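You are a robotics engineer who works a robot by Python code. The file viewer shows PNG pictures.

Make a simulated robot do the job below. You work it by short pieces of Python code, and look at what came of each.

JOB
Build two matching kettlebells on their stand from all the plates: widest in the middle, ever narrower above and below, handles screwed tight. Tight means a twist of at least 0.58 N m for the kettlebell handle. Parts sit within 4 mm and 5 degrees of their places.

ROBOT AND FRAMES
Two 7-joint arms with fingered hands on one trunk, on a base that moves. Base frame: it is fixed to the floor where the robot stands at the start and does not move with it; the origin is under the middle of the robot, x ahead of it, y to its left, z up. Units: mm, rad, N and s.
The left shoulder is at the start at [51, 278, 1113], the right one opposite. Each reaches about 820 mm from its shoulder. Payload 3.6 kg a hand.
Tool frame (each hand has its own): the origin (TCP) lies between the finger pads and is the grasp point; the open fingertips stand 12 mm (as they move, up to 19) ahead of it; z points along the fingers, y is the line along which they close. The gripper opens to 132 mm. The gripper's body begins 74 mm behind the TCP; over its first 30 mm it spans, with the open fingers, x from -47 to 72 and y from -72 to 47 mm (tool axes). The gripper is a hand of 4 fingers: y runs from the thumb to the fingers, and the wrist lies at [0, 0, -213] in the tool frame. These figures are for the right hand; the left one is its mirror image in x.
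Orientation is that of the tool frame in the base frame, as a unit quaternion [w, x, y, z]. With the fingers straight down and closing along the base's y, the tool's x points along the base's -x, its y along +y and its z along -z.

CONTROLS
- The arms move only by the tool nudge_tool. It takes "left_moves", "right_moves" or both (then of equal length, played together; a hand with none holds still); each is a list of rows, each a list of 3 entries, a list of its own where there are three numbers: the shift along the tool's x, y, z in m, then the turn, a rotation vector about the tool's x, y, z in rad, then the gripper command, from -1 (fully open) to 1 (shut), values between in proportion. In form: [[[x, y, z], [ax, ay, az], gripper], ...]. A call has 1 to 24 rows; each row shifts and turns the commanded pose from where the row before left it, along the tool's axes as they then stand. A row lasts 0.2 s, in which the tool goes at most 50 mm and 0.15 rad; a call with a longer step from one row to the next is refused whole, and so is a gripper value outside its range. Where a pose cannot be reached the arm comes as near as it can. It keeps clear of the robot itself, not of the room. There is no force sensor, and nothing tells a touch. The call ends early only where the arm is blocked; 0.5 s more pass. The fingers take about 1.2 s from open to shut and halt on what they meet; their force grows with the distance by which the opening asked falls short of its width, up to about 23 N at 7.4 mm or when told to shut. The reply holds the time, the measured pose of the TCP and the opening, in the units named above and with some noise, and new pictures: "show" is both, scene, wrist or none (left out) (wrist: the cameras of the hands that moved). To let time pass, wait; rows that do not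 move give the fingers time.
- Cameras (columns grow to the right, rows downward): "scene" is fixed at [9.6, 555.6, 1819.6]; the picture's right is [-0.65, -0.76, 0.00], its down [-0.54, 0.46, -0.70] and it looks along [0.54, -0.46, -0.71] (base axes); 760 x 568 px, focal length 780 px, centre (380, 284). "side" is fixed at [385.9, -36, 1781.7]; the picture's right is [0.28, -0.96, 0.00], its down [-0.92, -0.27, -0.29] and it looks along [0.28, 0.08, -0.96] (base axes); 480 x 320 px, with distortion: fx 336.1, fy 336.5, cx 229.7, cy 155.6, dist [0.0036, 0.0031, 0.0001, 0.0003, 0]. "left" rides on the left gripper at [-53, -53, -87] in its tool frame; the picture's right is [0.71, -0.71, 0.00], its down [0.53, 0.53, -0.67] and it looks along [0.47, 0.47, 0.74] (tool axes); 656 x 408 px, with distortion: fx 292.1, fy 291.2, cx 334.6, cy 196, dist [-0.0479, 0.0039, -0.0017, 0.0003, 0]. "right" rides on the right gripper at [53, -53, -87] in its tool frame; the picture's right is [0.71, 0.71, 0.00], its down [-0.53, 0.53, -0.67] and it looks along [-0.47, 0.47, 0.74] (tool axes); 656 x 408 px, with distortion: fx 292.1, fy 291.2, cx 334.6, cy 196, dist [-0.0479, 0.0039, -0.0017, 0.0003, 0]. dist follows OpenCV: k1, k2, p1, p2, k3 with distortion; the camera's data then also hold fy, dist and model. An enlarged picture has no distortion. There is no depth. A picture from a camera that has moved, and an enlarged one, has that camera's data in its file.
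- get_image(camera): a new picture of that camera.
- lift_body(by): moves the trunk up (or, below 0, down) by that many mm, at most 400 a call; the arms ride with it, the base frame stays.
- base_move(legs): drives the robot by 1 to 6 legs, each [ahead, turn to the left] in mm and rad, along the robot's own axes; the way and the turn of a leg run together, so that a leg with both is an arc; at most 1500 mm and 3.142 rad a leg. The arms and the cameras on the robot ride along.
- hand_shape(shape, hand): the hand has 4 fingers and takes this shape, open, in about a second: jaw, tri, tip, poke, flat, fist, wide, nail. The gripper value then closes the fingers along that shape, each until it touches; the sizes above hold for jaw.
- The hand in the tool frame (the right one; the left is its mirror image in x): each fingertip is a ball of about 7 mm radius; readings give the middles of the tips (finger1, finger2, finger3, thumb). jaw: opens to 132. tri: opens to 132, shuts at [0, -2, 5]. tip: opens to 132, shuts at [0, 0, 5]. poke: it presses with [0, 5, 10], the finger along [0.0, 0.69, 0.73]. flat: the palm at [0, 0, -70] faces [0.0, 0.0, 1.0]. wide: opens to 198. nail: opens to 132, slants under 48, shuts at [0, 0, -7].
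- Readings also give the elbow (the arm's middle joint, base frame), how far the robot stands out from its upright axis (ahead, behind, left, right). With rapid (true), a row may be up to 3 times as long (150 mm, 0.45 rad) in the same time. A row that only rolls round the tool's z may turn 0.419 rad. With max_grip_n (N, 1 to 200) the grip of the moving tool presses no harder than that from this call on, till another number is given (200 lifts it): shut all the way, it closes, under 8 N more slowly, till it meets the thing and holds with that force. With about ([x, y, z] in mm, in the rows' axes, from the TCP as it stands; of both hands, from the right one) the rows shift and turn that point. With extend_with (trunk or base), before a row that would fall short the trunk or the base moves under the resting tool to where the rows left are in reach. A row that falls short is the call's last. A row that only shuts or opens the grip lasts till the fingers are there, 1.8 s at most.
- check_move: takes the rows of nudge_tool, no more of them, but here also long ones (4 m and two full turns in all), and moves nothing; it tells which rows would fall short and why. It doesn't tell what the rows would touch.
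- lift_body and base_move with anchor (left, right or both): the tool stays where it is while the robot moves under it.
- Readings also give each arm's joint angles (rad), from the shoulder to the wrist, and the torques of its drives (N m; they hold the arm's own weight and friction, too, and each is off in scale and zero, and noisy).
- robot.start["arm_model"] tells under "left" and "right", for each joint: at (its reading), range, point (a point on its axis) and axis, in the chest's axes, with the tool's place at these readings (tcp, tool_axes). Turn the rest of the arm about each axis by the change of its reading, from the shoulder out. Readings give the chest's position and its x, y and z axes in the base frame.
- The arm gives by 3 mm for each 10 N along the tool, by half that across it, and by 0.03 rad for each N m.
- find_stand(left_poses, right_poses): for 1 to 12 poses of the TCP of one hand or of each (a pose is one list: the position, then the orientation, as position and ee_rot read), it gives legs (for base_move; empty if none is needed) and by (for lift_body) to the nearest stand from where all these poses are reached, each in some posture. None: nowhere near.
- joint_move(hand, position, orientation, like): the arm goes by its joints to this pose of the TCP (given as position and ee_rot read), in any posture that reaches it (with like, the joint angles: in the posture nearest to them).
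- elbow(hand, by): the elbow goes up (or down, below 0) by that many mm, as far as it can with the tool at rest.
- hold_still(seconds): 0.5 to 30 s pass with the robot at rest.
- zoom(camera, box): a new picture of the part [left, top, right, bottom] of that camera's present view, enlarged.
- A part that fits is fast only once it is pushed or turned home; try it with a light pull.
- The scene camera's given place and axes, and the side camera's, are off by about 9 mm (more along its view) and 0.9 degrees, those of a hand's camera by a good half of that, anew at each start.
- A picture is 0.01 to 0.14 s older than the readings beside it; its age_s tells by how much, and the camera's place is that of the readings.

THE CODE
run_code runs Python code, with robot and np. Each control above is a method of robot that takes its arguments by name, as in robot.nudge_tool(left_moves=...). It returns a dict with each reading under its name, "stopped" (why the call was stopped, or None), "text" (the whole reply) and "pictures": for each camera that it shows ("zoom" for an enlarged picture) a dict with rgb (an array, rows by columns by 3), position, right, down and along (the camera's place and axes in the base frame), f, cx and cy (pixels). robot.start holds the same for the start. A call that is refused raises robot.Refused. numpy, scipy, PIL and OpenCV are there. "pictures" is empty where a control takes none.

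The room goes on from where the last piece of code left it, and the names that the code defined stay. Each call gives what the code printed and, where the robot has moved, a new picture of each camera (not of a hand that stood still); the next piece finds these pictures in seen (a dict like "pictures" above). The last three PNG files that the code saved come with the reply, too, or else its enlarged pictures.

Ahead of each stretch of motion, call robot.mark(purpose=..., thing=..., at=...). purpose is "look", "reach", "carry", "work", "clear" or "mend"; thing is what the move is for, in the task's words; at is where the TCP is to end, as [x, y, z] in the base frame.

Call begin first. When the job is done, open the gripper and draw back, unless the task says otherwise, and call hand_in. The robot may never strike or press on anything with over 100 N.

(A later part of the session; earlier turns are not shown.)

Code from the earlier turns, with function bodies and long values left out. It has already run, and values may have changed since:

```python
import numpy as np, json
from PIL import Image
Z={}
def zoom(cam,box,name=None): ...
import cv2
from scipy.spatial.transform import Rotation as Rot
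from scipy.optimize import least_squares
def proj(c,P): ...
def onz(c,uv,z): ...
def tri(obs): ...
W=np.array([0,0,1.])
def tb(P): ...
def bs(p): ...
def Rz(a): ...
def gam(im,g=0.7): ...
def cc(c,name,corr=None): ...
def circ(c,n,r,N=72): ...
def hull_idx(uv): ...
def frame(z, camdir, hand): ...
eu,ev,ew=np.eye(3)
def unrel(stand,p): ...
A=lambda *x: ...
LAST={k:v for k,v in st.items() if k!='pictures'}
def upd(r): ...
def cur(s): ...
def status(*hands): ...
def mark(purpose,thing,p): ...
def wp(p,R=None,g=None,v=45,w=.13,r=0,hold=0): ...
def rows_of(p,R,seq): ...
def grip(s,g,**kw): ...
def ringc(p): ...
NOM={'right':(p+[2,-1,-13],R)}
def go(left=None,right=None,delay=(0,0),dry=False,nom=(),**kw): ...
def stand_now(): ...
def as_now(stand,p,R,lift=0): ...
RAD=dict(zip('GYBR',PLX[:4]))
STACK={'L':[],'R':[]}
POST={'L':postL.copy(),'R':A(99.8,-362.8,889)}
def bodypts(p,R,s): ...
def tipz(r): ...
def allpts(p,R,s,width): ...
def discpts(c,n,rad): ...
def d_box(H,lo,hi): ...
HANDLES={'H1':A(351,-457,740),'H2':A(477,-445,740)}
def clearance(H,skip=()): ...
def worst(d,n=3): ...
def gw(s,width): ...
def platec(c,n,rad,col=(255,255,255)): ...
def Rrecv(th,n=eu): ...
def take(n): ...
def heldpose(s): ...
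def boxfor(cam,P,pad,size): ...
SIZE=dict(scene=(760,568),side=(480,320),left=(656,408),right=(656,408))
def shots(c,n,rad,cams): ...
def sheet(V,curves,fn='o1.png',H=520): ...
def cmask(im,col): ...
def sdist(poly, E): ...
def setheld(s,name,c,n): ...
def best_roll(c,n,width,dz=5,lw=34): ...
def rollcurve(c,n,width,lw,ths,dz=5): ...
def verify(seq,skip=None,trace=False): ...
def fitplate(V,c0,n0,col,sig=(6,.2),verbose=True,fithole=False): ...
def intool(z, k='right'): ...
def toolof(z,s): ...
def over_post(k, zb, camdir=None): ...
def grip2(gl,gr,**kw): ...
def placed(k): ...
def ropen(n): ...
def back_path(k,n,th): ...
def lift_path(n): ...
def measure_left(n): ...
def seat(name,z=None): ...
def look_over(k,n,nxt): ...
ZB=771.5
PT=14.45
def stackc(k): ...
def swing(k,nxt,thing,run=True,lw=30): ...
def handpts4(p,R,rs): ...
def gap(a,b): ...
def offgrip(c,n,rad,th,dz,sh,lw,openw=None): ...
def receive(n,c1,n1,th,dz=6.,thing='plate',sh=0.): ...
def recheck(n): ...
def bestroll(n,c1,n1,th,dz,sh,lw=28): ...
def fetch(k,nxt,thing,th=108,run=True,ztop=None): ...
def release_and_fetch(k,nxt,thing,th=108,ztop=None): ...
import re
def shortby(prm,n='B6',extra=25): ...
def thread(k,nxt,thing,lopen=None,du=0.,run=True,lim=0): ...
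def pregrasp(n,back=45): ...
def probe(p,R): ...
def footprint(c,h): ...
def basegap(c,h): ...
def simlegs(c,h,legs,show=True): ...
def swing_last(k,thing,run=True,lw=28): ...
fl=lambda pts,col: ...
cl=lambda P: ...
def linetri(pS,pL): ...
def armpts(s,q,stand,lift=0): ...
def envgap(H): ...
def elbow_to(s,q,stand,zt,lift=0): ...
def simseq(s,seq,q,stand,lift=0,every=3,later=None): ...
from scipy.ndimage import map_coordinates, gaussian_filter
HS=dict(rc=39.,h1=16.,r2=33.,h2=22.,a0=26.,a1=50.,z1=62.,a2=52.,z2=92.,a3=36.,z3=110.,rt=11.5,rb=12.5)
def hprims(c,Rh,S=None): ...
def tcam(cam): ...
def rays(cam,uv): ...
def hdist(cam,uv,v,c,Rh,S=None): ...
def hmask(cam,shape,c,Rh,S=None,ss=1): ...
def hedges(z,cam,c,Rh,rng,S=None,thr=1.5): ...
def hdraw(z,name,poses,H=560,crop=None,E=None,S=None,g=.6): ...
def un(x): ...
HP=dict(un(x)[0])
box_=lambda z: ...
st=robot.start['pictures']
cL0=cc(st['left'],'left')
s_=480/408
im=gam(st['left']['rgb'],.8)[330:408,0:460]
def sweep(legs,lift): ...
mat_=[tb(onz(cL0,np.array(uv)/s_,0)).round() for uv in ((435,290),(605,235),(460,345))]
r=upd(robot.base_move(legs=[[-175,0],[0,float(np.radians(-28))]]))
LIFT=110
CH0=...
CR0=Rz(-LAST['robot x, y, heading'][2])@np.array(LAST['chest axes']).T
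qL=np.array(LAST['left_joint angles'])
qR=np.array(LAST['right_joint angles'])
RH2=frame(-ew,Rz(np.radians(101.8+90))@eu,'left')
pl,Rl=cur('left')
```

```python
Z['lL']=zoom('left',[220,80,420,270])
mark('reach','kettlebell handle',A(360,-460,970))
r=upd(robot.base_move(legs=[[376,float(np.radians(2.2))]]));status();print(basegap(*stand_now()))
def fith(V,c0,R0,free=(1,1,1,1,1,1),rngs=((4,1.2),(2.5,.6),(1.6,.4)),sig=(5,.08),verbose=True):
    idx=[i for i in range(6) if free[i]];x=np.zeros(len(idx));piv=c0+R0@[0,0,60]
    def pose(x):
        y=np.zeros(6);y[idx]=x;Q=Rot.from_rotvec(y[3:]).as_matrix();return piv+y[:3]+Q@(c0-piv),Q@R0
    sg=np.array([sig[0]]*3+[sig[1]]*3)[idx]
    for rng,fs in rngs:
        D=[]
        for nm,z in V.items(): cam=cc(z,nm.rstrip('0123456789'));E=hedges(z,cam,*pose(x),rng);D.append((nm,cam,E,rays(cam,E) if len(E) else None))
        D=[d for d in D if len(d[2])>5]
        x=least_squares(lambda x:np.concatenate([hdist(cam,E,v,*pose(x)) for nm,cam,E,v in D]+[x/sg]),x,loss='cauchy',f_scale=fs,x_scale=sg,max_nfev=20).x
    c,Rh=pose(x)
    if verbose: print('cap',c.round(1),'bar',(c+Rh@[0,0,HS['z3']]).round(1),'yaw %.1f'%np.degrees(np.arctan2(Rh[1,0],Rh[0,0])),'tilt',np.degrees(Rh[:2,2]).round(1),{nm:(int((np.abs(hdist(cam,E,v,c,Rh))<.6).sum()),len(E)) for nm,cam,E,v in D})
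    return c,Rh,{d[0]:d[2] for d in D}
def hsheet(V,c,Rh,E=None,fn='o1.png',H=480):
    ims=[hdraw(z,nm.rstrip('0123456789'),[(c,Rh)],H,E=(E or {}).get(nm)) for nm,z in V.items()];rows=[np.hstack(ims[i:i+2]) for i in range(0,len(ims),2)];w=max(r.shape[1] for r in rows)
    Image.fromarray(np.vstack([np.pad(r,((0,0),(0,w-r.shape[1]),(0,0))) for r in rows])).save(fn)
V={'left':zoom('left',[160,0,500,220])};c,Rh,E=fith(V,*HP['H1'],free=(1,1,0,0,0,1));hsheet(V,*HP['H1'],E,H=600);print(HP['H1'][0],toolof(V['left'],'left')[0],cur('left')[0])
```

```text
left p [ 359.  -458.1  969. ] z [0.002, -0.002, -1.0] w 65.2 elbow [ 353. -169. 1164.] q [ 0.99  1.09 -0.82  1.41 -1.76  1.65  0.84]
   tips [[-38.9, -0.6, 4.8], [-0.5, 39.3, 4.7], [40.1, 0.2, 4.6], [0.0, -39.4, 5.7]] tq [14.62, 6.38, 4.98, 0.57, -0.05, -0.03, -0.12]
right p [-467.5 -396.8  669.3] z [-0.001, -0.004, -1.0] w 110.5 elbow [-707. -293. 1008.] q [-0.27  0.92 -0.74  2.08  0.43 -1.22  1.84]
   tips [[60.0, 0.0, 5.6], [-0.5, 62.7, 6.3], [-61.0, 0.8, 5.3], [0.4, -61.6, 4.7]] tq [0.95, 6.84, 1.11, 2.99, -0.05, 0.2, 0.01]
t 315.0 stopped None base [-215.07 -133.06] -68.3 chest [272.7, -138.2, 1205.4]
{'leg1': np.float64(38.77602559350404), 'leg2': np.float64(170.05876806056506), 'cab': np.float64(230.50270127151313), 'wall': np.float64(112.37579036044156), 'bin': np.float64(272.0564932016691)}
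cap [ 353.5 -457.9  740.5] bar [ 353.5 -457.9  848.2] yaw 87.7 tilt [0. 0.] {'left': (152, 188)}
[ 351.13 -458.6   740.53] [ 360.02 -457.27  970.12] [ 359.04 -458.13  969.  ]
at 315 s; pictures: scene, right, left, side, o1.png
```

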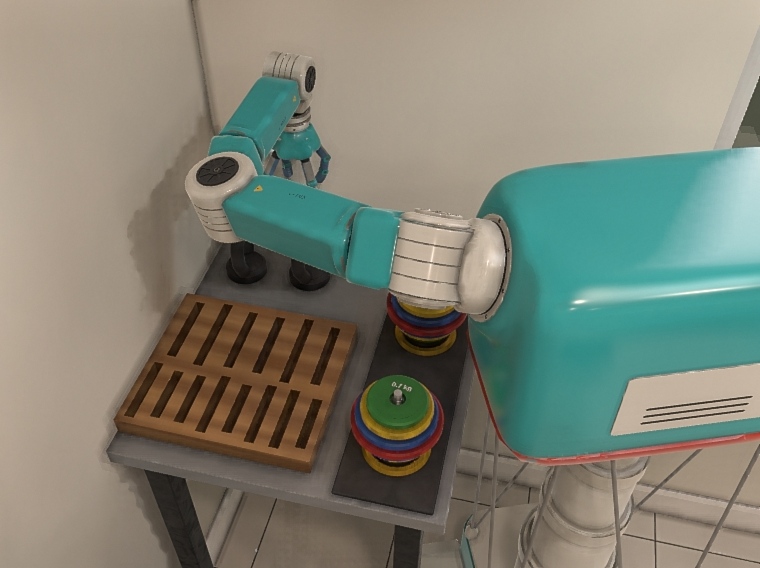

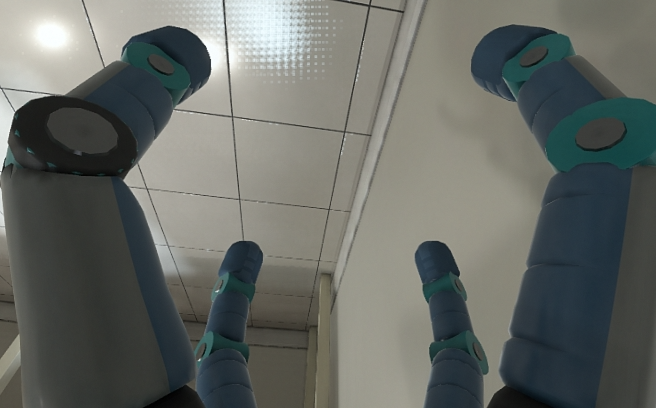

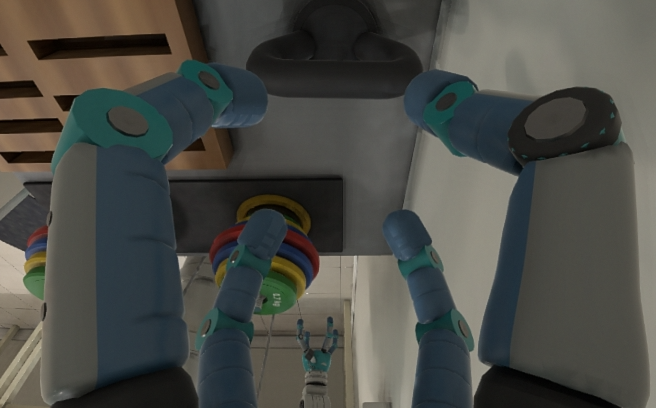

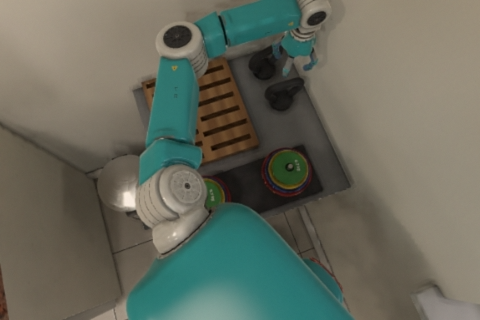

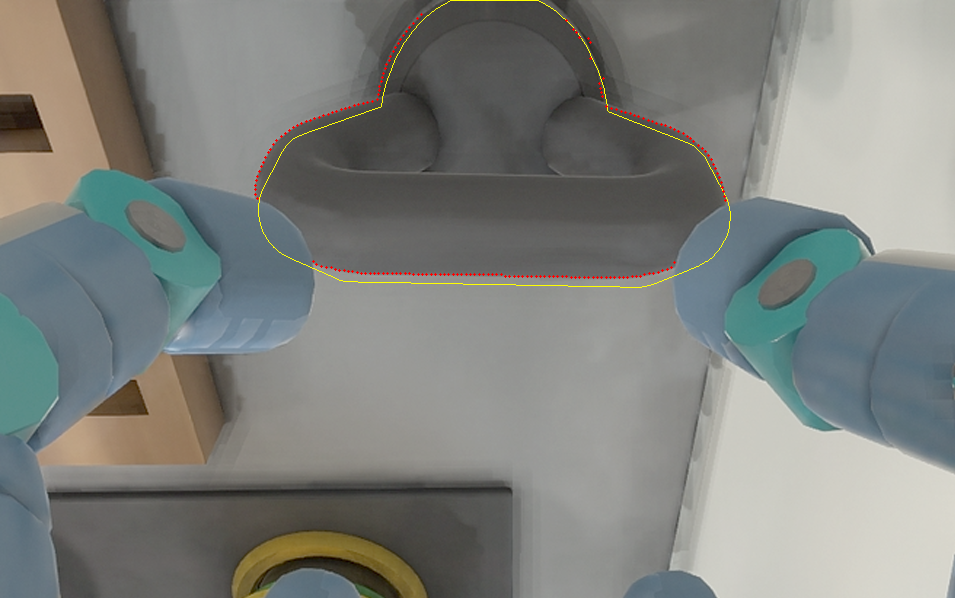

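```python
SA=stand_now()
def Rdown(az): return frame(-ew,A(np.cos(np.radians(az)),np.sin(np.radians(az)),0),'left')
def leftnom():
    pt=toolof(robot.get_image(camera='left')['pictures']['left'],'left')[0];p,R=cur('left');NOM['left']=((p+pt)/2,R);return NOM['left']
p,R=leftnom();pg=A(352.3,-458.3,849.2);Rg=Rdown(87.8-90)
wl=[wp(pg+[0,0,45],Rg,v=32,r=10),wp(pg,v=16)]
seq=go(left=wl,nom=['left'],dry=True);ok=verify(seq,{'left':['H1']});assert ok>8
mark('reach','kettlebell handle',pg);go(left=wl,nom=['left']);status()
def inhand(c0,R0,**kw):
    z=zoom('left',[130,0,540,300]);pt,Rt=toolof(z,'left');c,Rh,E=fith({'left':z},c0,R0,**kw);d=Rt.T@(c-pt);B=Rt.T@Rh;bar=d+B@[0,0,HS['z3']]
    print('in hand: cap',d.round(1),'bar',bar.round(1),'axis',np.degrees(B[:2,2]).round(1),'roll %.1f'%(np.degrees(np.arctan2(B[1,0],B[0,0]))%180));return z,c,Rh,E,d,B
z,c,Rh,E,d,B=inhand(A(352.3,-458.3,740.5),HP['H1'][1],free=(1,1,1,0,0,1))
V={'left':z,'side':zoom('side',[250,20,350,125])};hsheet(V,c,Rh,E,H=480)
```

```text
7 rows {'left': 7} every row is in reach left 
{'left': [('H2', 53.5), ('rightwall', 55.4), ('table', 88.7)]} between hands (694.2, 6)
left rows 7 err [ 0.7 -2.1 -1.1] rot deg [ 0.24 -0.1  -0.03]
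left p [ 353.  -460.4  848.1] z [0.002, 0.004, -1.0] w 65.2 elbow [ 335. -175. 1113.] q [ 0.85  0.96 -0.9   1.28 -1.87  1.44  0.78]
   tips [[-38.9, -0.6, 4.8], [-0.5, 39.3, 4.7], [40.1, 0.2, 4.6], [0.0, -39.4, 5.7]] tq [14.29, 7.66, 5.05, 0.95, 0.11, 0.07, -0.1]
right p [-468.1 -396.7  667.7] z [-0.001, -0.004, -1.0] w 110.5 elbow [-709. -291. 1006.] q [-0.27  0.92 -0.74  2.08  0.43 -1.22  1.84]
   tips [[60.0, 0.0, 5.6], [-0.5, 62.7, 6.3], [-61.0, 0.8, 5.3], [0.4, -61.6, 4.7]] tq [-0.04, 7.4, 0.94, 3.55, -0.1, 0.24, 0.1]
t 317.4 stopped None base [-215.01 -132.98] -68.3 chest [273.7, -139.5, 1206.7]
cap [ 353.5 -457.7  738.9] bar [ 353.5 -457.7  846.6] yaw 87.9 tilt [0. 0.] {'left': (266, 370)}
in hand: cap [  0.6   1.  109.9] bar [0.  1.1 2.2] axis [-0.3  0.1] roll 134.9
at 317 s; pictures: scene, left, side, o1.png
```

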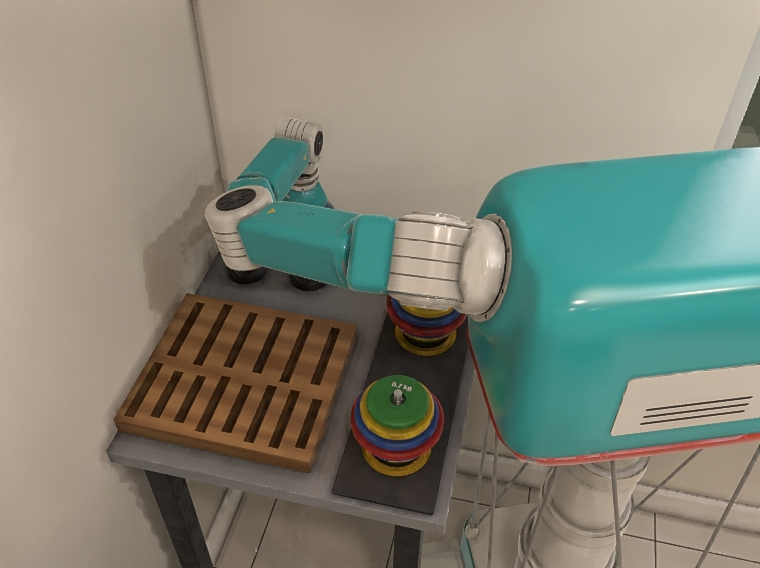

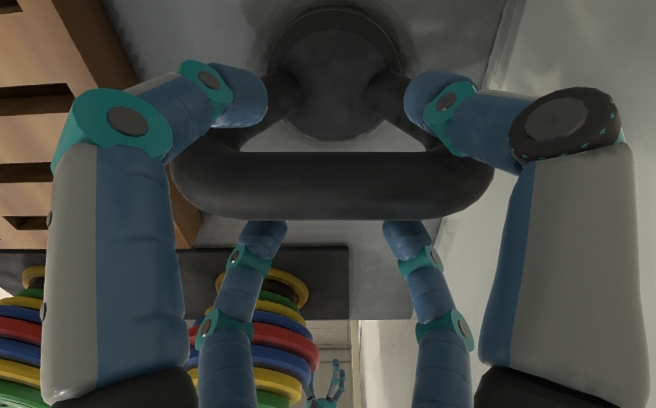

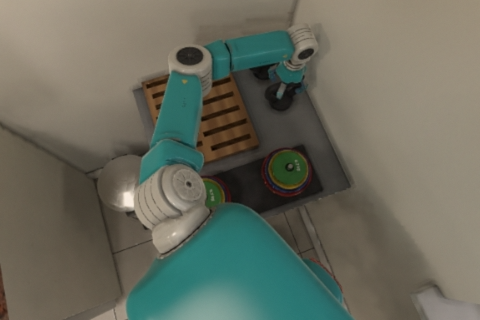

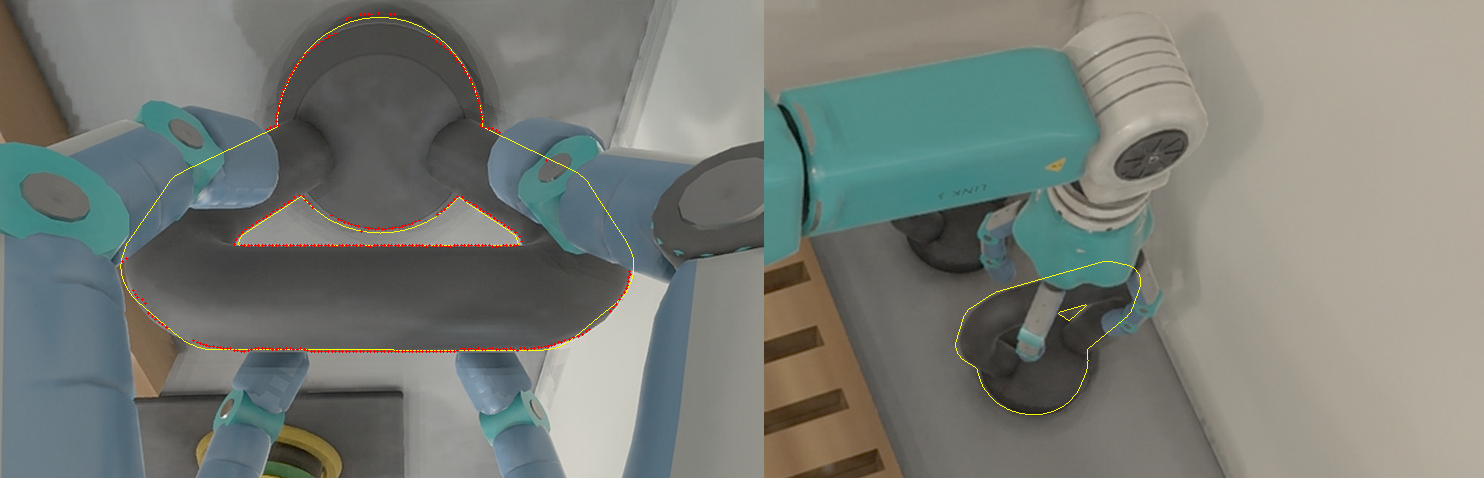

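```python
TQ0=np.array(LAST['left_joint torques'])
grip('left',1);status()
z,c,Rh,E,d,B=inhand(c,Rh);hsheet({'left':z},c,Rh,E,H=520);print(LAST['text'].split('right_position')[0])
```

```text
left p [ 352.7 -460.4  847.7] z [0.002, 0.004, -1.0] w 32.2 elbow [ 330. -177. 1112.] q [ 0.86  0.96 -0.9   1.28 -1.87  1.43  0.78]
   tips [[-21.3, -0.1, 4.7], [0.7, 25.8, 4.4], [24.5, 0.1, 4.6], [-0.2, -21.0, 5.0]] tq [14.99, 7.28, 5.27, 1.14, -0.01, 0.0, -0.14]
right p [-467.9 -397.   667.7] z [-0.001, -0.004, -1.0] w 110.5 elbow [-709. -291. 1006.] q [-0.27  0.92 -0.74  2.08  0.43 -1.22  1.84]
   tips [[60.0, 0.0, 5.6], [-0.5, 62.7, 6.3], [-61.0, 0.8, 5.3], [0.4, -61.6, 4.7]] tq [0.25, 7.38, 0.94, 3.79, -0.06, 0.23, 0.09]
t 319.1 stopped None base [-215.07 -133.06] -68.3 chest [274.0, -139.5, 1206.6]
cap [ 354.  -457.2  737.3] bar [ 352.4 -458.1  845. ] yaw 87.5 tilt [-0.8 -0.5] {'left': (273, 326)}
in hand: cap [ -0.2   0.8 110.3] bar [1.  1.7 2.6] axis [0.6 0.5] roll 135.3
clock: 319.1
left_position: [922.6, -73.2, 847.7]
left_ee_rot: [0.001, -0.632, 0.775, 0.002]
left_grip_width: 32.2
left_shape: jaw
left_fingertips: [[-21.3, -0.1, 4.7], [0.7, 25.8, 4.4], [24.5, 0.1, 4.6], [-0.2, -21.0, 5.0]]
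left_joint angles: [0.857, 0.958, -0.904, 1.276, -1.874, 1.433, 0.777]
left_joint torques: [14.99, 7.28, 5.27, 1.14, -0.01, 0.0, -0.14]
left_elbow: [739.4, 144.1, 1111.7]
at 319 s; pictures: scene, left, side, o1.png
```

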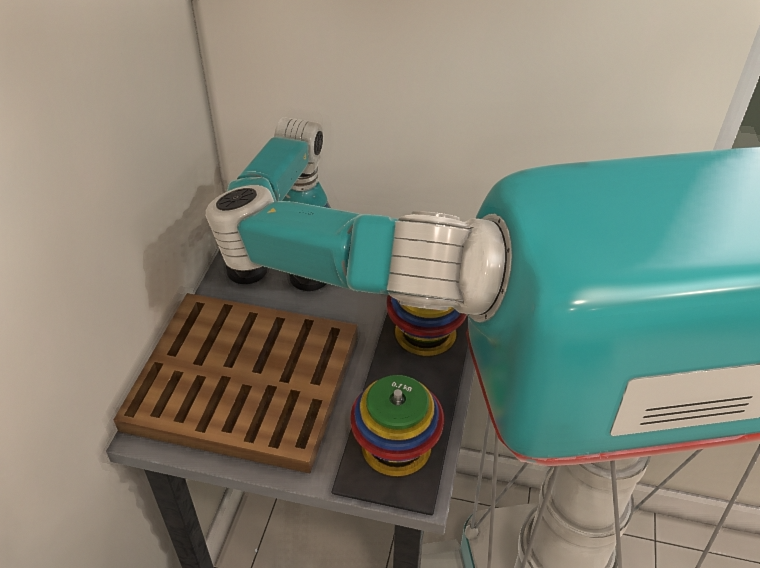

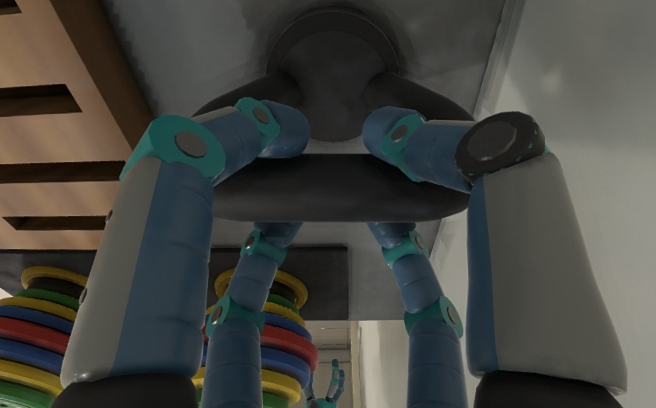

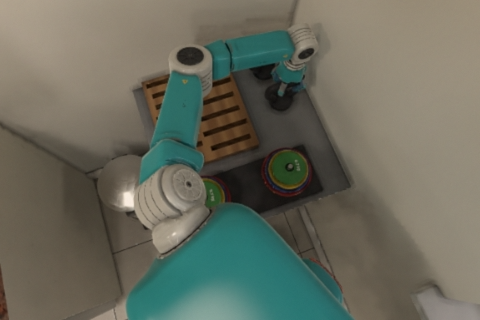

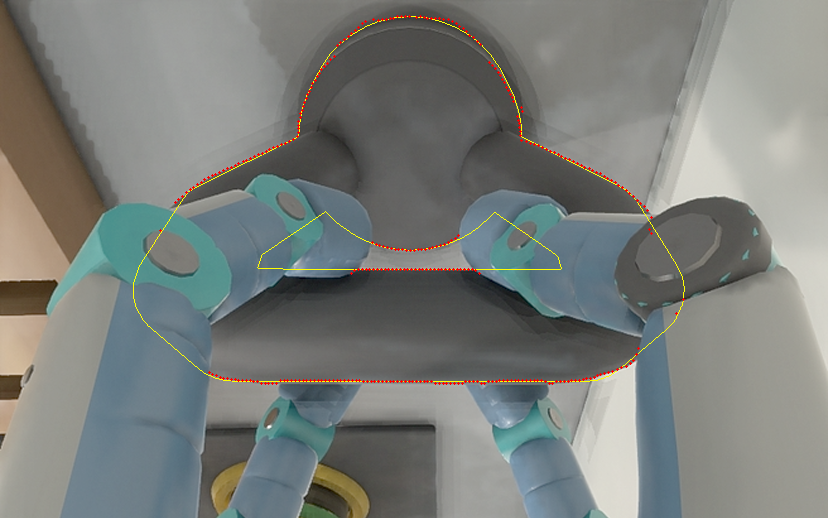

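```python
HANDLES.pop('H1',None);HH=(d,B)
def hworld(p,R): return p+R@HH[0],R@HH[1]
def hpts(p,R):
    c,Rh=hworld(p,R);P,r,cap=hprims(c,Rh);return np.vstack([np.c_[cap,np.zeros(len(cap))],np.r_[c,0][None],np.c_[P,r]])
def hclear(seq,skip=()):
    o={}
    for p,R,g in seq:
        for k,v in clearance(hpts(p,R),skip).items(): o[k]=min(o.get(k,1e9),v)
    return worst(o)
p,R=leftnom();pp=A(POST['R'][0],POST['R'][1],1014);Rp=Rdown(50)
wl=[wp(p+[0,0,25],R,v=14,r=8),wp(A(335,-450,1005),Rdown(10),v=36,r=70),wp(pp+[25,-9,12],Rdown(47),v=38,r=20),wp(pp,Rp,v=14)]
seq=go(left=wl,nom=['left'],dry=True);ok=verify(seq);print(hclear(seq['left'][2:]));simseq('left',seq['left'],np.array(LAST['left_joint angles']),SA,LIFT,every=4)
```

```text
15 rows {'left': 15} every row is in reach left 
{'left': [('rightwall', 54.0), ('H2', 61.8), ('table', 90.0)]} between hands (498.7, 14)
[('postR', 14.7), ('table', 30.1), ('stackR', 33.7)]
0 [ 0.85  0.98 -0.9   1.32 -1.87  1.45  0.8 ] tcp [ 354. -460.  856.] elbow robot [ 244.  501. 1115.] [('H2', 44.1), ('rightwall', 47.6)] 0.0
4 [ 0.94  1.1  -0.81  1.51 -1.77  1.63  1.04] tcp [ 340. -453.  957.] elbow robot [ 240.  519. 1158.] [('rightwall', 52.3), ('H2', 99.0)] 0.0
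8 [ 0.96  1.14 -0.74  1.97 -1.66  1.78  1.86] tcp [ 230. -411. 1015.] elbow robot [ 237.  525. 1171.] [('rightwall', 82.7), ('farwall', 128.7)] 0.0
12 [ 1.01  0.99 -0.77  2.27 -1.61  1.85  2.64] tcp [ 120. -370. 1023.] elbow robot [ 269.  492. 1156.] [('rightwall', 121.3), ('postR', 126.3)] 0.0
14 [ 1.01  0.94 -0.8   2.31 -1.64  1.86  2.76] tcp [ 100. -363. 1014.] elbow robot [ 276.  481. 1147.] [('postR', 124.4), ('rightwall', 128.4)] 0.0
at 319 s; pictures: scene, side
```

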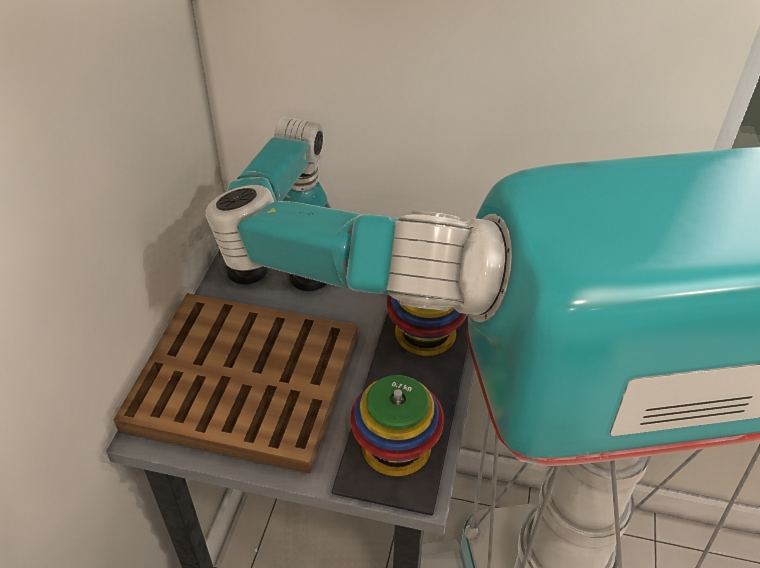

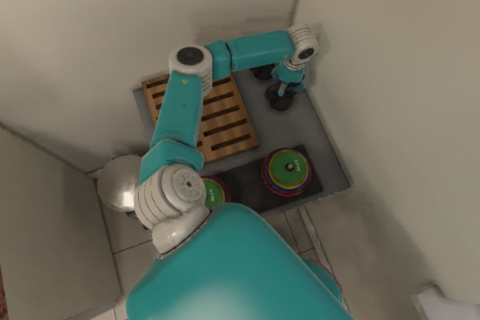

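```python
mark('carry','kettlebell handle',pp);go(left=wl,nom=['left']);status()
z,c,Rh,E,d,B=inhand(*hworld(*cur('left')));HH=(d,B);Z['overR']=z
V={'left':z,'side':zoom('side',[235,115,345,215])};hsheet(V,c,Rh,E,H=520)
sheet({'left':zoom('left',[200,0,470,170])},stackc('R')[6:14]+[(circ(bs(POST['R']),W,6),(0,255,255))],'o2.png',H=620)
```

```text
left rows 15 err [0.3 0.7 0.5] rot deg [-0.1  -0.06 -0.43]
left p [ 100.6 -361.9 1014.5] z [0.001, -0.002, -1.0] w 29.5 elbow [ 337. -206. 1176.] q [ 1.11  1.01 -0.9   2.3  -1.59  1.76  2.74]
   tips [[-18.0, -0.5, 4.7], [0.6, 22.3, 4.5], [21.9, 0.0, 3.6], [0.3, -18.6, 4.4]] tq [14.63, 4.94, 7.35, 0.06, 0.18, -0.03, -0.14]
right p [-466.1 -397.4  668.6] z [-0.001, -0.004, -1.0] w 110.5 elbow [-709. -292. 1004.] q [-0.27  0.92 -0.74  2.09  0.43 -1.22  1.84]
   tips [[60.0, 0.0, 5.6], [-0.5, 62.7, 6.3], [-61.0, 0.8, 5.3], [0.4, -61.6, 4.7]] tq [0.54, 6.78, 0.83, 3.34, -0.12, 0.21, 0.14]
t 322.6 stopped None base [-215.07 -133.06] -68.3 chest [273.7, -138.9, 1203.2]
cap [ 100.9 -359.7  909.8] bar [  98.8 -360.6 1017.5] yaw 140.2 tilt [-1.1 -0.5] {'left': (233, 274)}
in hand: cap [ -1.8   0.7 106.3] bar [-1.2  2.7 -1.3] axis [0.3 1.1] roll 134.3
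at 323 s; pictures: scene, left, side, o1.png, o2.png
```

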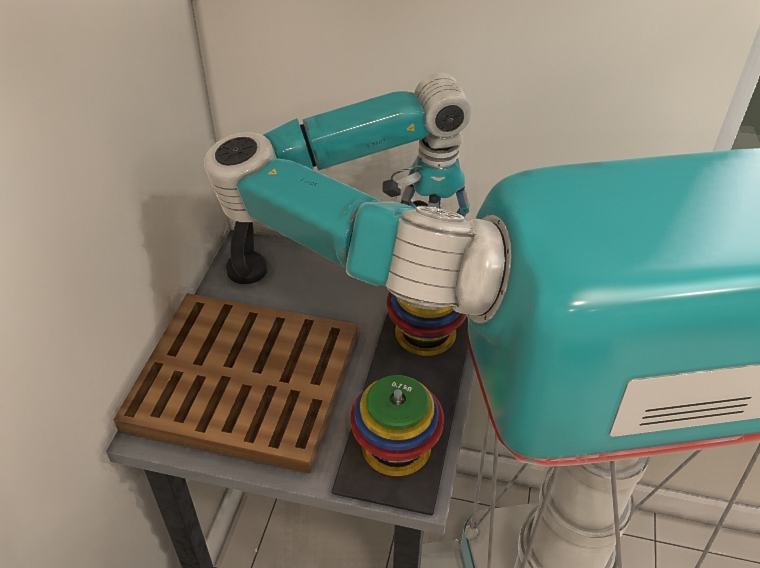

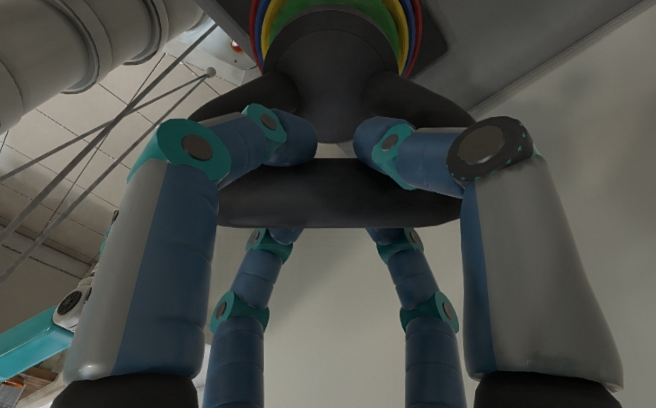

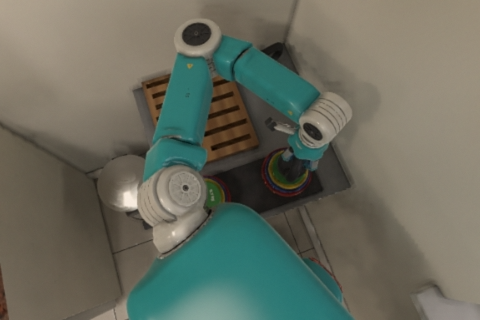

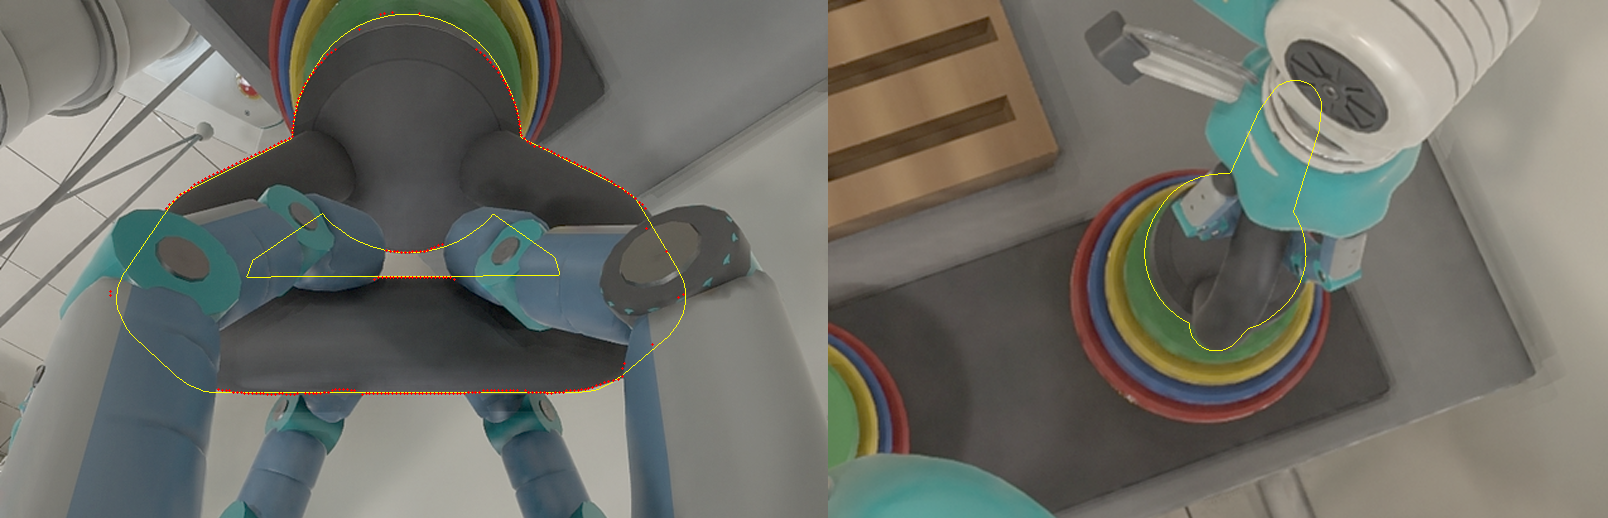

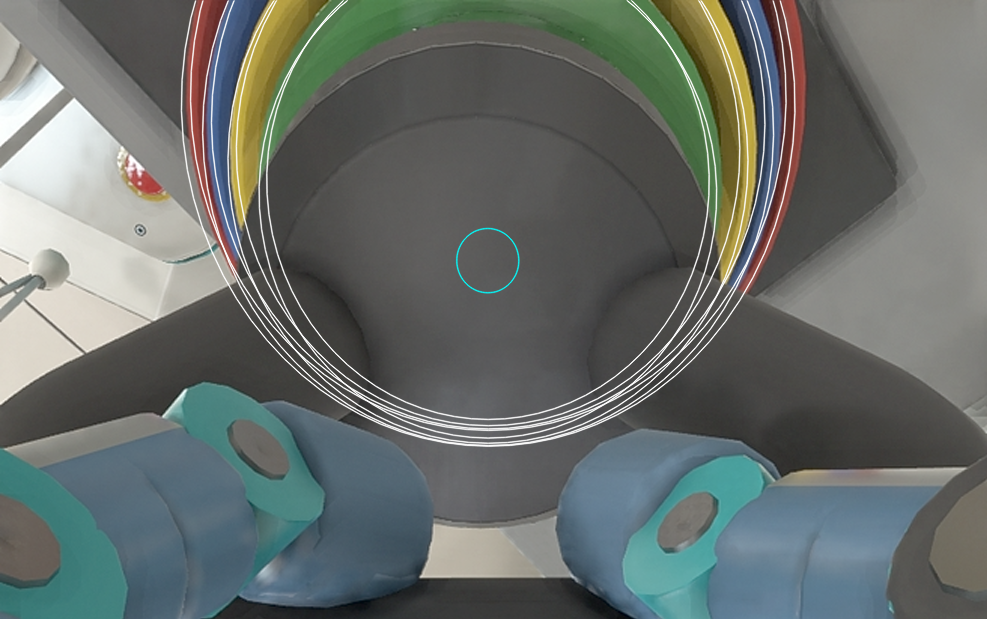

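```python
def hedges(z,cam,c,Rh,rng,S=None,thr=1.5):
    im=z['rgb'].astype(float);sat=(im.max(2)-im.min(2))/(im.mean(2)+8)
    G=gaussian_filter(np.log(im.mean(2)+8)+.9*np.clip(sat-.12,0,.6),1.)*100;m=hmask(cam,G.shape,c,Rh,S);ms=gaussian_filter(m.astype(float),3)
    cs,_=cv2.findContours(m,cv2.RETR_LIST,cv2.CHAIN_APPROX_NONE);E=np.vstack([x[:,0] for x in cs])[::3];E=E[(E[:,0]>4)&(E[:,1]>4)&(E[:,0]<G.shape[1]-5)&(E[:,1]<G.shape[0]-5)]
    gy,gx=np.gradient(ms);N=-np.c_[gx[E[:,1],E[:,0]],gy[E[:,1],E[:,0]]];N/=np.linalg.norm(N,axis=1)[:,None]+1e-9
    s=cam['f']/((bs(c+Rh@[0,0,60])-cam['position'])@cam['along']);ts=np.arange(-rng*s,rng*s+.01,.25);Q=E[:,None,:]+N[:,None,:]*ts[None,:,None]
    pr=map_coordinates(G,[Q[...,1],Q[...,0]],order=1,mode='nearest');d=np.gradient(pr,.25,axis=1);k=d.argmax(1);i=np.arange(len(E));ok=(d[i,k]>thr)&(k>1)&(k<len(ts)-2)
    samp=lambda P:np.stack([map_coordinates(im[...,j],[P[:,1],P[:,0]],order=1,mode='nearest') for j in range(3)],1)
    col=samp(Q[i,k]-N*3);out=samp(Q[i,k]+N*3);ok&=(col.max(1)-col.min(1)<.22*col.mean(1)+4)&(col.mean(1)<100)
    finger_=(out[:,2]>out[:,0]*1.25)&(out[:,1]>out[:,0]*1.12)&(out[:,2]>out[:,1]*.85)&(out[:,2]<out[:,0]*2.)|((out[:,1]>out[:,0]*1.5)&(out[:,2]>out[:,1]*.85)&(out[:,2]<out[:,1]*1.15))
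    return Q[i,k][ok&~finger_]
def platexy(V,k,i,c0,shift=None,band=2.5):
    n=STACK[k][i];zc=ZB+PT*(i+.5);D=[];rad=RAD[n[0]];t=np.linspace(0,2*np.pi,96,endpoint=False)
    def poly(cam,xy):
        P=np.vstack([np.c_[xy[0]+r*np.cos(t),xy[1]+r*np.sin(t),0*t+zc+dz] for r,dz in((rad,4.8),(rad,-4.8),(rad-2.4,7.2),(rad-2.4,-7.2))]);uv=proj(cam,bs(P));return uv[hull_idx(uv)]
    for nm,z in V.items():
        cam=cc(z,nm.rstrip('0123456789'));m=cmask(z['rgb'],n[0]);cs,_=cv2.findContours(m,cv2.RETR_LIST,cv2.CHAIN_APPROX_NONE);cs=[q[:,0] for q in cs if len(q)>20]
        if not cs: continue
        E=np.vstack(cs).astype(float);E=E[(E[:,0]>2)&(E[:,1]>2)&(E[:,0]<m.shape[1]-3)&(E[:,1]<m.shape[0]-3)];s=cam['f']/((bs([*c0,zc])-cam['position'])@cam['along'])
        E=E[np.abs(sdist(poly(cam,c0),E))<band*s]
        if len(E)>10: D.append((cam,E[::2],s))
    return D,poly
def fitstack(V,k,plates,base,band=2.5):
    items=[(platexy(V,k,i,base[i],band=band),base[i]) for i in plates]
    def res(x): return np.concatenate([(sdist(poly(cam,b+x[:2]),E)+.5)/s-x[2] for (D,poly),b in items for cam,E,s in D]+[x[:2]/6,x[2:]/.5])
    x=np.zeros(3)
    for fs in(1.,.4): x=least_squares(res,x,loss='cauchy',f_scale=fs).x
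    return x
PC={}
for k in 'LR':
    PC[k]={i:POST[k][:2]+fitstack(Z['st'+k],k,[i],{i:POST[k][:2]})[:2] for i in(3,4,5,6)};print(k,{i:(v-POST[k][:2]).round(1).tolist() for i,v in PC[k].items()})
zl=zoom('left',[130,0,540,300]);zl2=zoom('left',[200,0,470,170]);zs=zoom('side',[245,130,335,205])
xl=fitstack({'left':zl2},'R',[3,4,5,6],PC['R'],band=4);xs=fitstack({'side':zs},'R',[3,4,5,6],PC['R']);print('stack seen by left',xl.round(1),'by side',xs.round(1))
c_l,R_l,E=fith({'left':zl,'left2':zl2},c,Rh);c_s,R_s,Es=fith({'side':zs},c,Rh,free=(1,1,0,0,0,0),rngs=((5,1.5),(3,.6),(1.6,.4)))
print('cap - post, left',(c_l[:2]-POST['R'][:2]-xl[:2]).round(1),'side',(c_s[:2]-POST['R'][:2]-xs[:2]).round(1))
hsheet({'left2':zl2},c_l,R_l,E,'o1.png',H=560);hsheet({'side':zs},c_s,R_s,Es,'o2.png',H=640)
```

```text
L {3: [1.2, -1.8], 4: [2.0, -0.2], 5: [2.0, -1.4], 6: [1.5, -1.3]}
R {3: [0.8, -1.5], 4: [0.3, -1.1], 5: [0.4, -1.5], 6: [0.2, -1.6]}
stack seen by left [ 2.4  2.9 -0.2] by side [0.1 0.1 0.4]
cap [ 100.9 -359.7  909.9] bar [ 100.  -361.7 1017.6] yaw 139.5 tilt [-0.5 -1.1] {'left': (231, 264), 'left2': (283, 318)}
cap [  98.7 -361.3  909.8] bar [  96.6 -362.2 1017.5] yaw 140.2 tilt [-1.1 -0.5] {'side': (52, 79)}
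cap - post, left [-1.8  0.1] side [-1.7  1.3]
at 323 s; pictures: o1.png, o2.png
```

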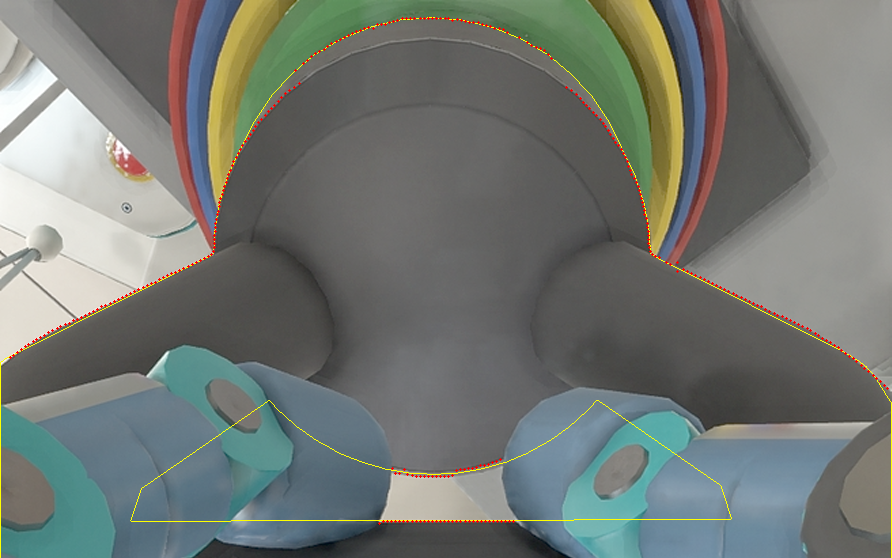

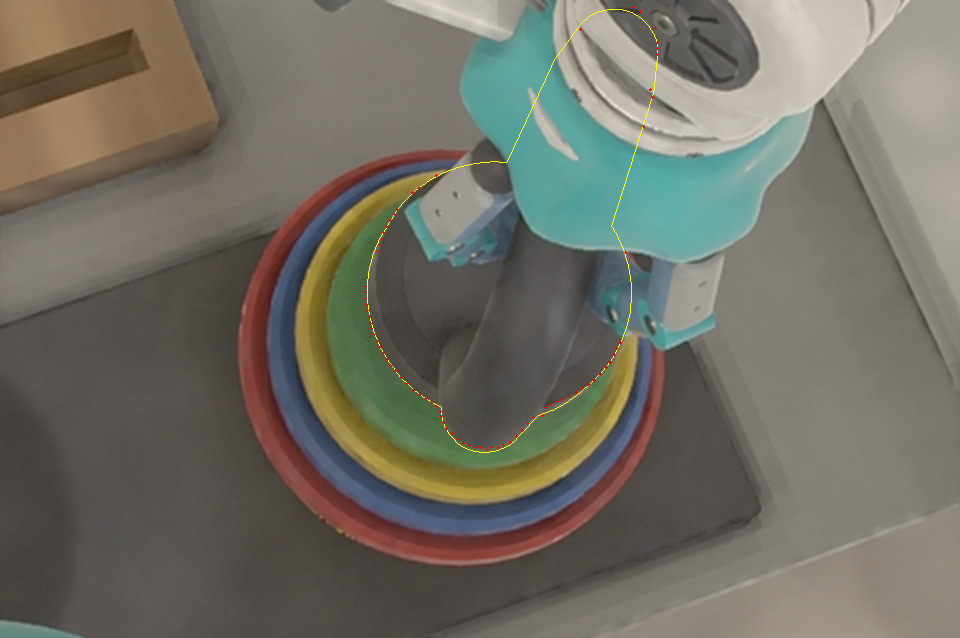

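```python
def tipfit(z,nm,P0,r=6.):
    cam=cc(z,nm);G=gaussian_filter(z['rgb'].astype(float),(.8,.8,0));c=P0.copy();t=np.linspace(0,2*np.pi,60,endpoint=False)
    for it in range(3):
        uv=proj(cam,bs(np.c_[c[0]+r*np.cos(t),c[1]+r*np.sin(t),0*t+c[2]]));c0=proj(cam,bs(c[None]))[0];ts=np.linspace(.7,1.3,61);Q=c0+(uv-c0)[:,None,:]*ts[None,:,None]
        pr=np.stack([map_coordinates(G[...,j],[Q[...,1],Q[...,0]],order=1) for j in range(3)],2);dd=np.linalg.norm(np.gradient(pr,axis=1),axis=2);k=dd.argmax(1);Ed=Q[np.arange(60),k]
        Pw=np.array([tb(onz(cam,e,c[2]))[:2] for e in Ed]);w=dd.max(1)>np.percentile(dd.max(1),25)
        x=least_squares(lambda x:np.linalg.norm(Pw[w]-x[:2],axis=1)-x[2],[c[0],c[1],r],loss='cauchy',f_scale=.2).x;c[:2]=x[:2]
    return c,x[2],proj(cam,bs(c[None]))[0],cam
for k in 'LR':
    o=[tipfit(Z['st'+k][nm],nm,POST[k]) for nm in('scene','side')];P,e=tri([(x[3],x[2]) for x in o]);print(k,[(x[0]-POST[k]).round(1).tolist() for x in o],[round(x[1],1) for x in o],'tri',(tb(P)-POST[k]).round(1),np.round(e,1))
    for nm in('scene','side'): print('   ',nm,{i:fitstack({nm:Z['st'+k][nm]},k,[i],{i:POST[k][:2]}).round(1).tolist() for i in(3,4,5,6)})
```

```text
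L [[1.2, -0.5, 0.0], [0.6, -0.3, 0.0]] [np.float64(6.0), np.float64(6.1)] tri [ 0.9 -0.3  0.1] [0.3 0.3]
    scene {3: [1.3, -1.8, 0.3], 4: [2.0, -1.2, -0.5], 5: [2.0, -1.7, 0.1], 6: [1.5, -1.5, -0.1]}
    side {3: [0.9, -1.2, 0.8], 4: [1.7, -0.0, -1.0], 5: [2.0, -0.6, 0.4], 6: [1.3, 0.5, -0.2]}
R [[-0.1, -0.4, 0.0], [-0.5, -0.3, 0.0]] [np.float64(6.0), np.float64(6.2)] tri [-0.3 -0.3 -0. ] [0.2 0.2]
    scene {3: [0.9, -1.2, 0.2], 4: [0.3, -1.3, -0.7], 5: [0.4, -1.8, 0.1], 6: [0.1, -1.8, -0.2]}
    side {3: [0.6, -1.0, 0.8], 4: [0.4, -1.2, -1.0], 5: [0.4, -1.1, 0.2], 6: [0.2, -0.7, -0.3]}
at 323 s; pictures: none, as the robot has not moved
```

```python
TIP={'L':POST['L']+[.9,-.3,0],'R':POST['R']+[-.3,-.3,0]}
def lstat():
    p,R=cur('left');print('t',LAST['clock'],'p',p.round(1),'az %.1f'%np.degrees(np.arctan2(*(R@A(-1,-1,0))[1::-1])),'tilt',np.degrees(R[:2,2]).round(1),'w',LAST['left_grip_width'],'q7',LAST['left_joint angles'][6],'tq',LAST['left_joint torques'],'stopped',LAST['stopped']);print('   tips',LAST['left_fingertips'])
def capvs(k,c0,R0,fn=None,side=True):
    zl=zoom('left',[130,0,540,300]);zl2=zoom('left',[200,0,470,170]);pt,Rt=toolof(zl,'left')
    xl=fitstack({'left':zl2},k,[3,4,5,6],PC[k],band=4);c_l,R_l,E=fith({'left':zl,'left2':zl2},c0,R0,verbose=False);d=Rt.T@(c_l-pt);B=Rt.T@R_l
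    print('left cam: cap - tip',(c_l-TIP[k]-np.r_[xl[:2],0]).round(1),'tilt',np.degrees(R_l[:2,2]).round(1),'yaw %.1f'%np.degrees(np.arctan2(R_l[1,0],R_l[0,0])),'| in hand cap',d.round(1),'bar',(d+B@[0,0,HS['z3']]).round(1),'roll %.1f'%(np.degrees(np.arctan2(B[1,0],B[0,0]))%180),'stack shift',xl[:2].round(1))
    V={'left':zl}
    ims=[hdraw(zl,'left',[(c_l,R_l)],480,E=E.get('left'))]
    if side:
        zs=zoom('side',boxfor('side',circ(bs([*TIP[k][:2],880]),W,85),6,SIZE['side']));c_s,R_s,Es=fith({'side':zs},c_l-np.r_[xl[:2],0],R_l,free=(1,1,0,0,0,0),rngs=((4,1.5),(2.5,.6),(1.6,.4)),verbose=False)
        print('side cam: cap - tip',(c_s-TIP[k]).round(1));ims.append(hdraw(zs,'side',[(c_s,R_s)],480,E=Es.get('side')))
    Image.fromarray(np.hstack(ims)).save(fn or 'o1.png');return c_l,R_l,d,B
lstat();p,R=cur('left');NOM['left']=(p,R);z_before=p[2]
wl=[wp(p+[1.5,-1.,-10],R,v=8,r=2),wp(p+[1.5,-1.,-24.5],R,v=4.5)]
mark('carry','kettlebell handle',wl[-1]['p']);go(left=wl);lstat()
c,Rh,d,B=capvs('R',*hworld(*cur('left')))
```

```text
t 322.6 p [ 100.6 -361.9 1014.5] az 49.6 tilt [ 0.1 -0.1] w 29.5 q7 2.744 tq [14.63, 4.94, 7.35, 0.06, 0.18, -0.03, -0.14] stopped None
   tips [[-18.0, -0.5, 4.7], [0.6, 22.3, 4.5], [21.9, 0.0, 3.6], [0.3, -18.6, 4.4]]
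left rows 5 err [-0.1 -0.1  0. ] rot deg [-0.   0.   0.1]
t 324.1 p [ 102. -363.  990.] az 49.7 tilt [ 0.1 -0.1] w 29.9 q7 2.721 tq [15.74, 4.14, 7.28, 0.49, 0.06, 0.03, -0.09] stopped None
   tips [[-18.0, -0.5, 4.7], [0.5, 21.9, 4.4], [21.9, 0.0, 3.6], [0.3, -18.6, 4.4]]
left cam: cap - tip [-0.6 -1.1 -5.5] tilt [-0.8 -0.9] yaw 139.8 | in hand cap [ -1.8   0.7 106.2] bar [-0.3  2.  -1.4] roll 134.9 stack shift [2.3 3.7]
side cam: cap - tip [ 0.1 -1.1 -5.5]
at 324 s; pictures: scene, left, side, o1.png
```

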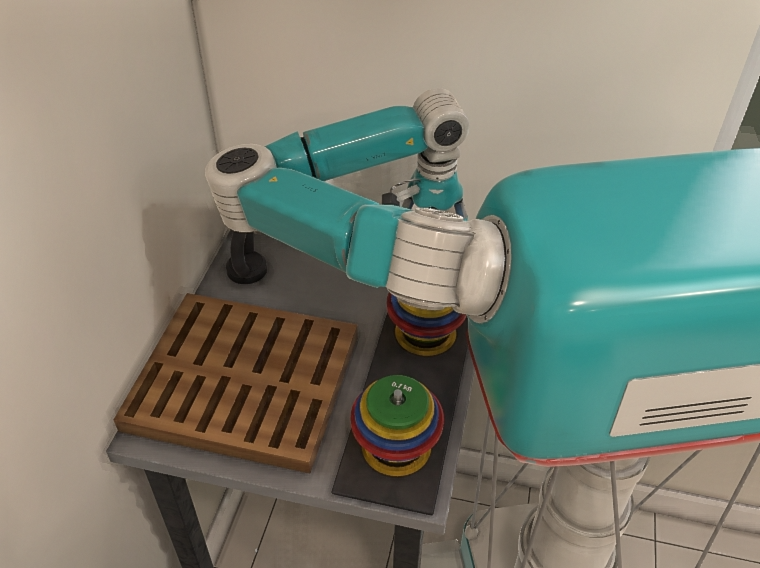

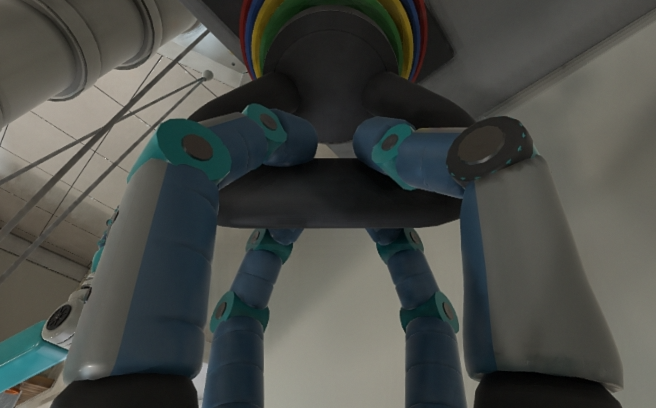

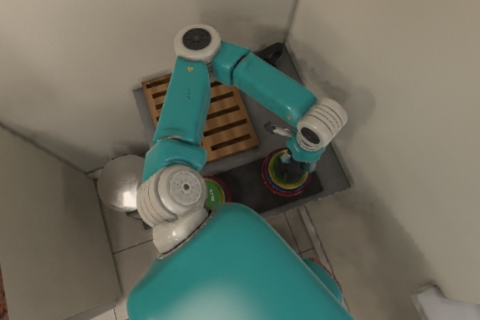

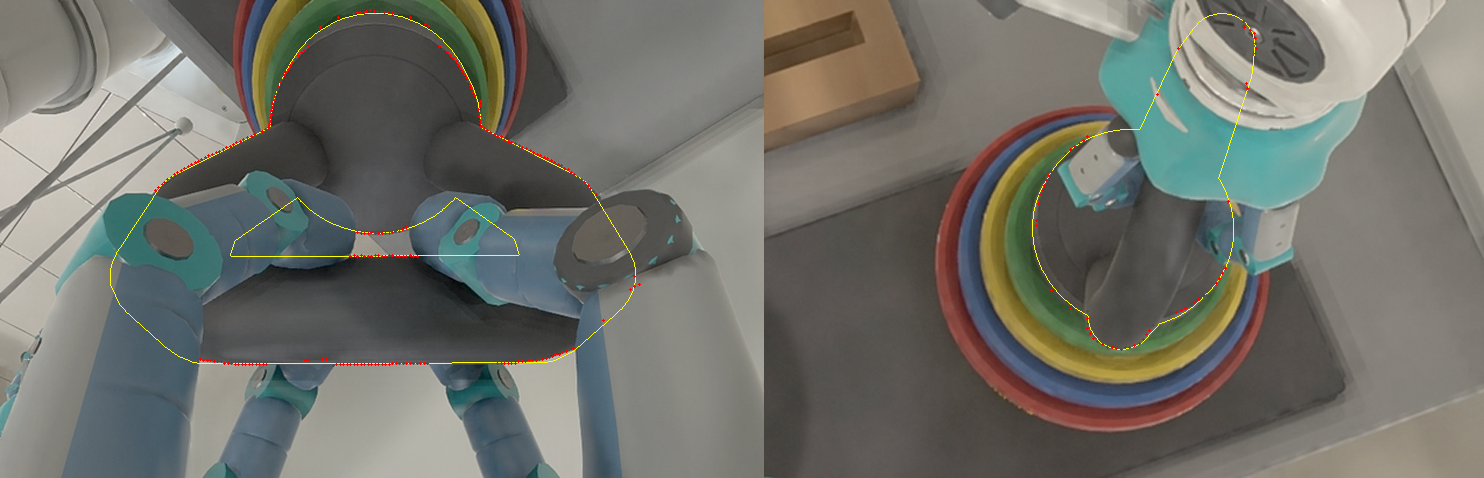

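```python
HH=(d,B);p,R=cur('left');ZC=p[2]
wl=[wp(p+[.2,.8,-5.],R,v=2.5)];go(left=wl);lstat()
c,Rh,d,B=capvs('R',*hworld(*cur('left')))
```

```text
left rows 3 err [ 0.3 -0.6 -0.3] rot deg [0. 0. 0.]
t 325.5 p [ 102.5 -362.9  984.7] az 49.7 tilt [ 0.1 -0.1] w 30.1 q7 2.717 tq [15.32, 3.61, 7.11, 1.01, 0.28, -0.19, -0.05] stopped None
   tips [[-18.0, -0.5, 4.7], [0.5, 21.9, 4.4], [21.9, 0.0, 3.6], [0.3, -18.6, 4.4]]
left cam: cap - tip [  0.3  -1.4 -10.6] tilt [-0.4 -0.5] yaw 139.4 | in hand cap [ -1.    0.8 105.9] bar [-0.   1.6 -1.8] roll 135.1 stack shift [2.8 3.9]
side cam: cap - tip [  0.6  -0.4 -10.6]
at 325 s; pictures: scene, left, side, o1.png
```

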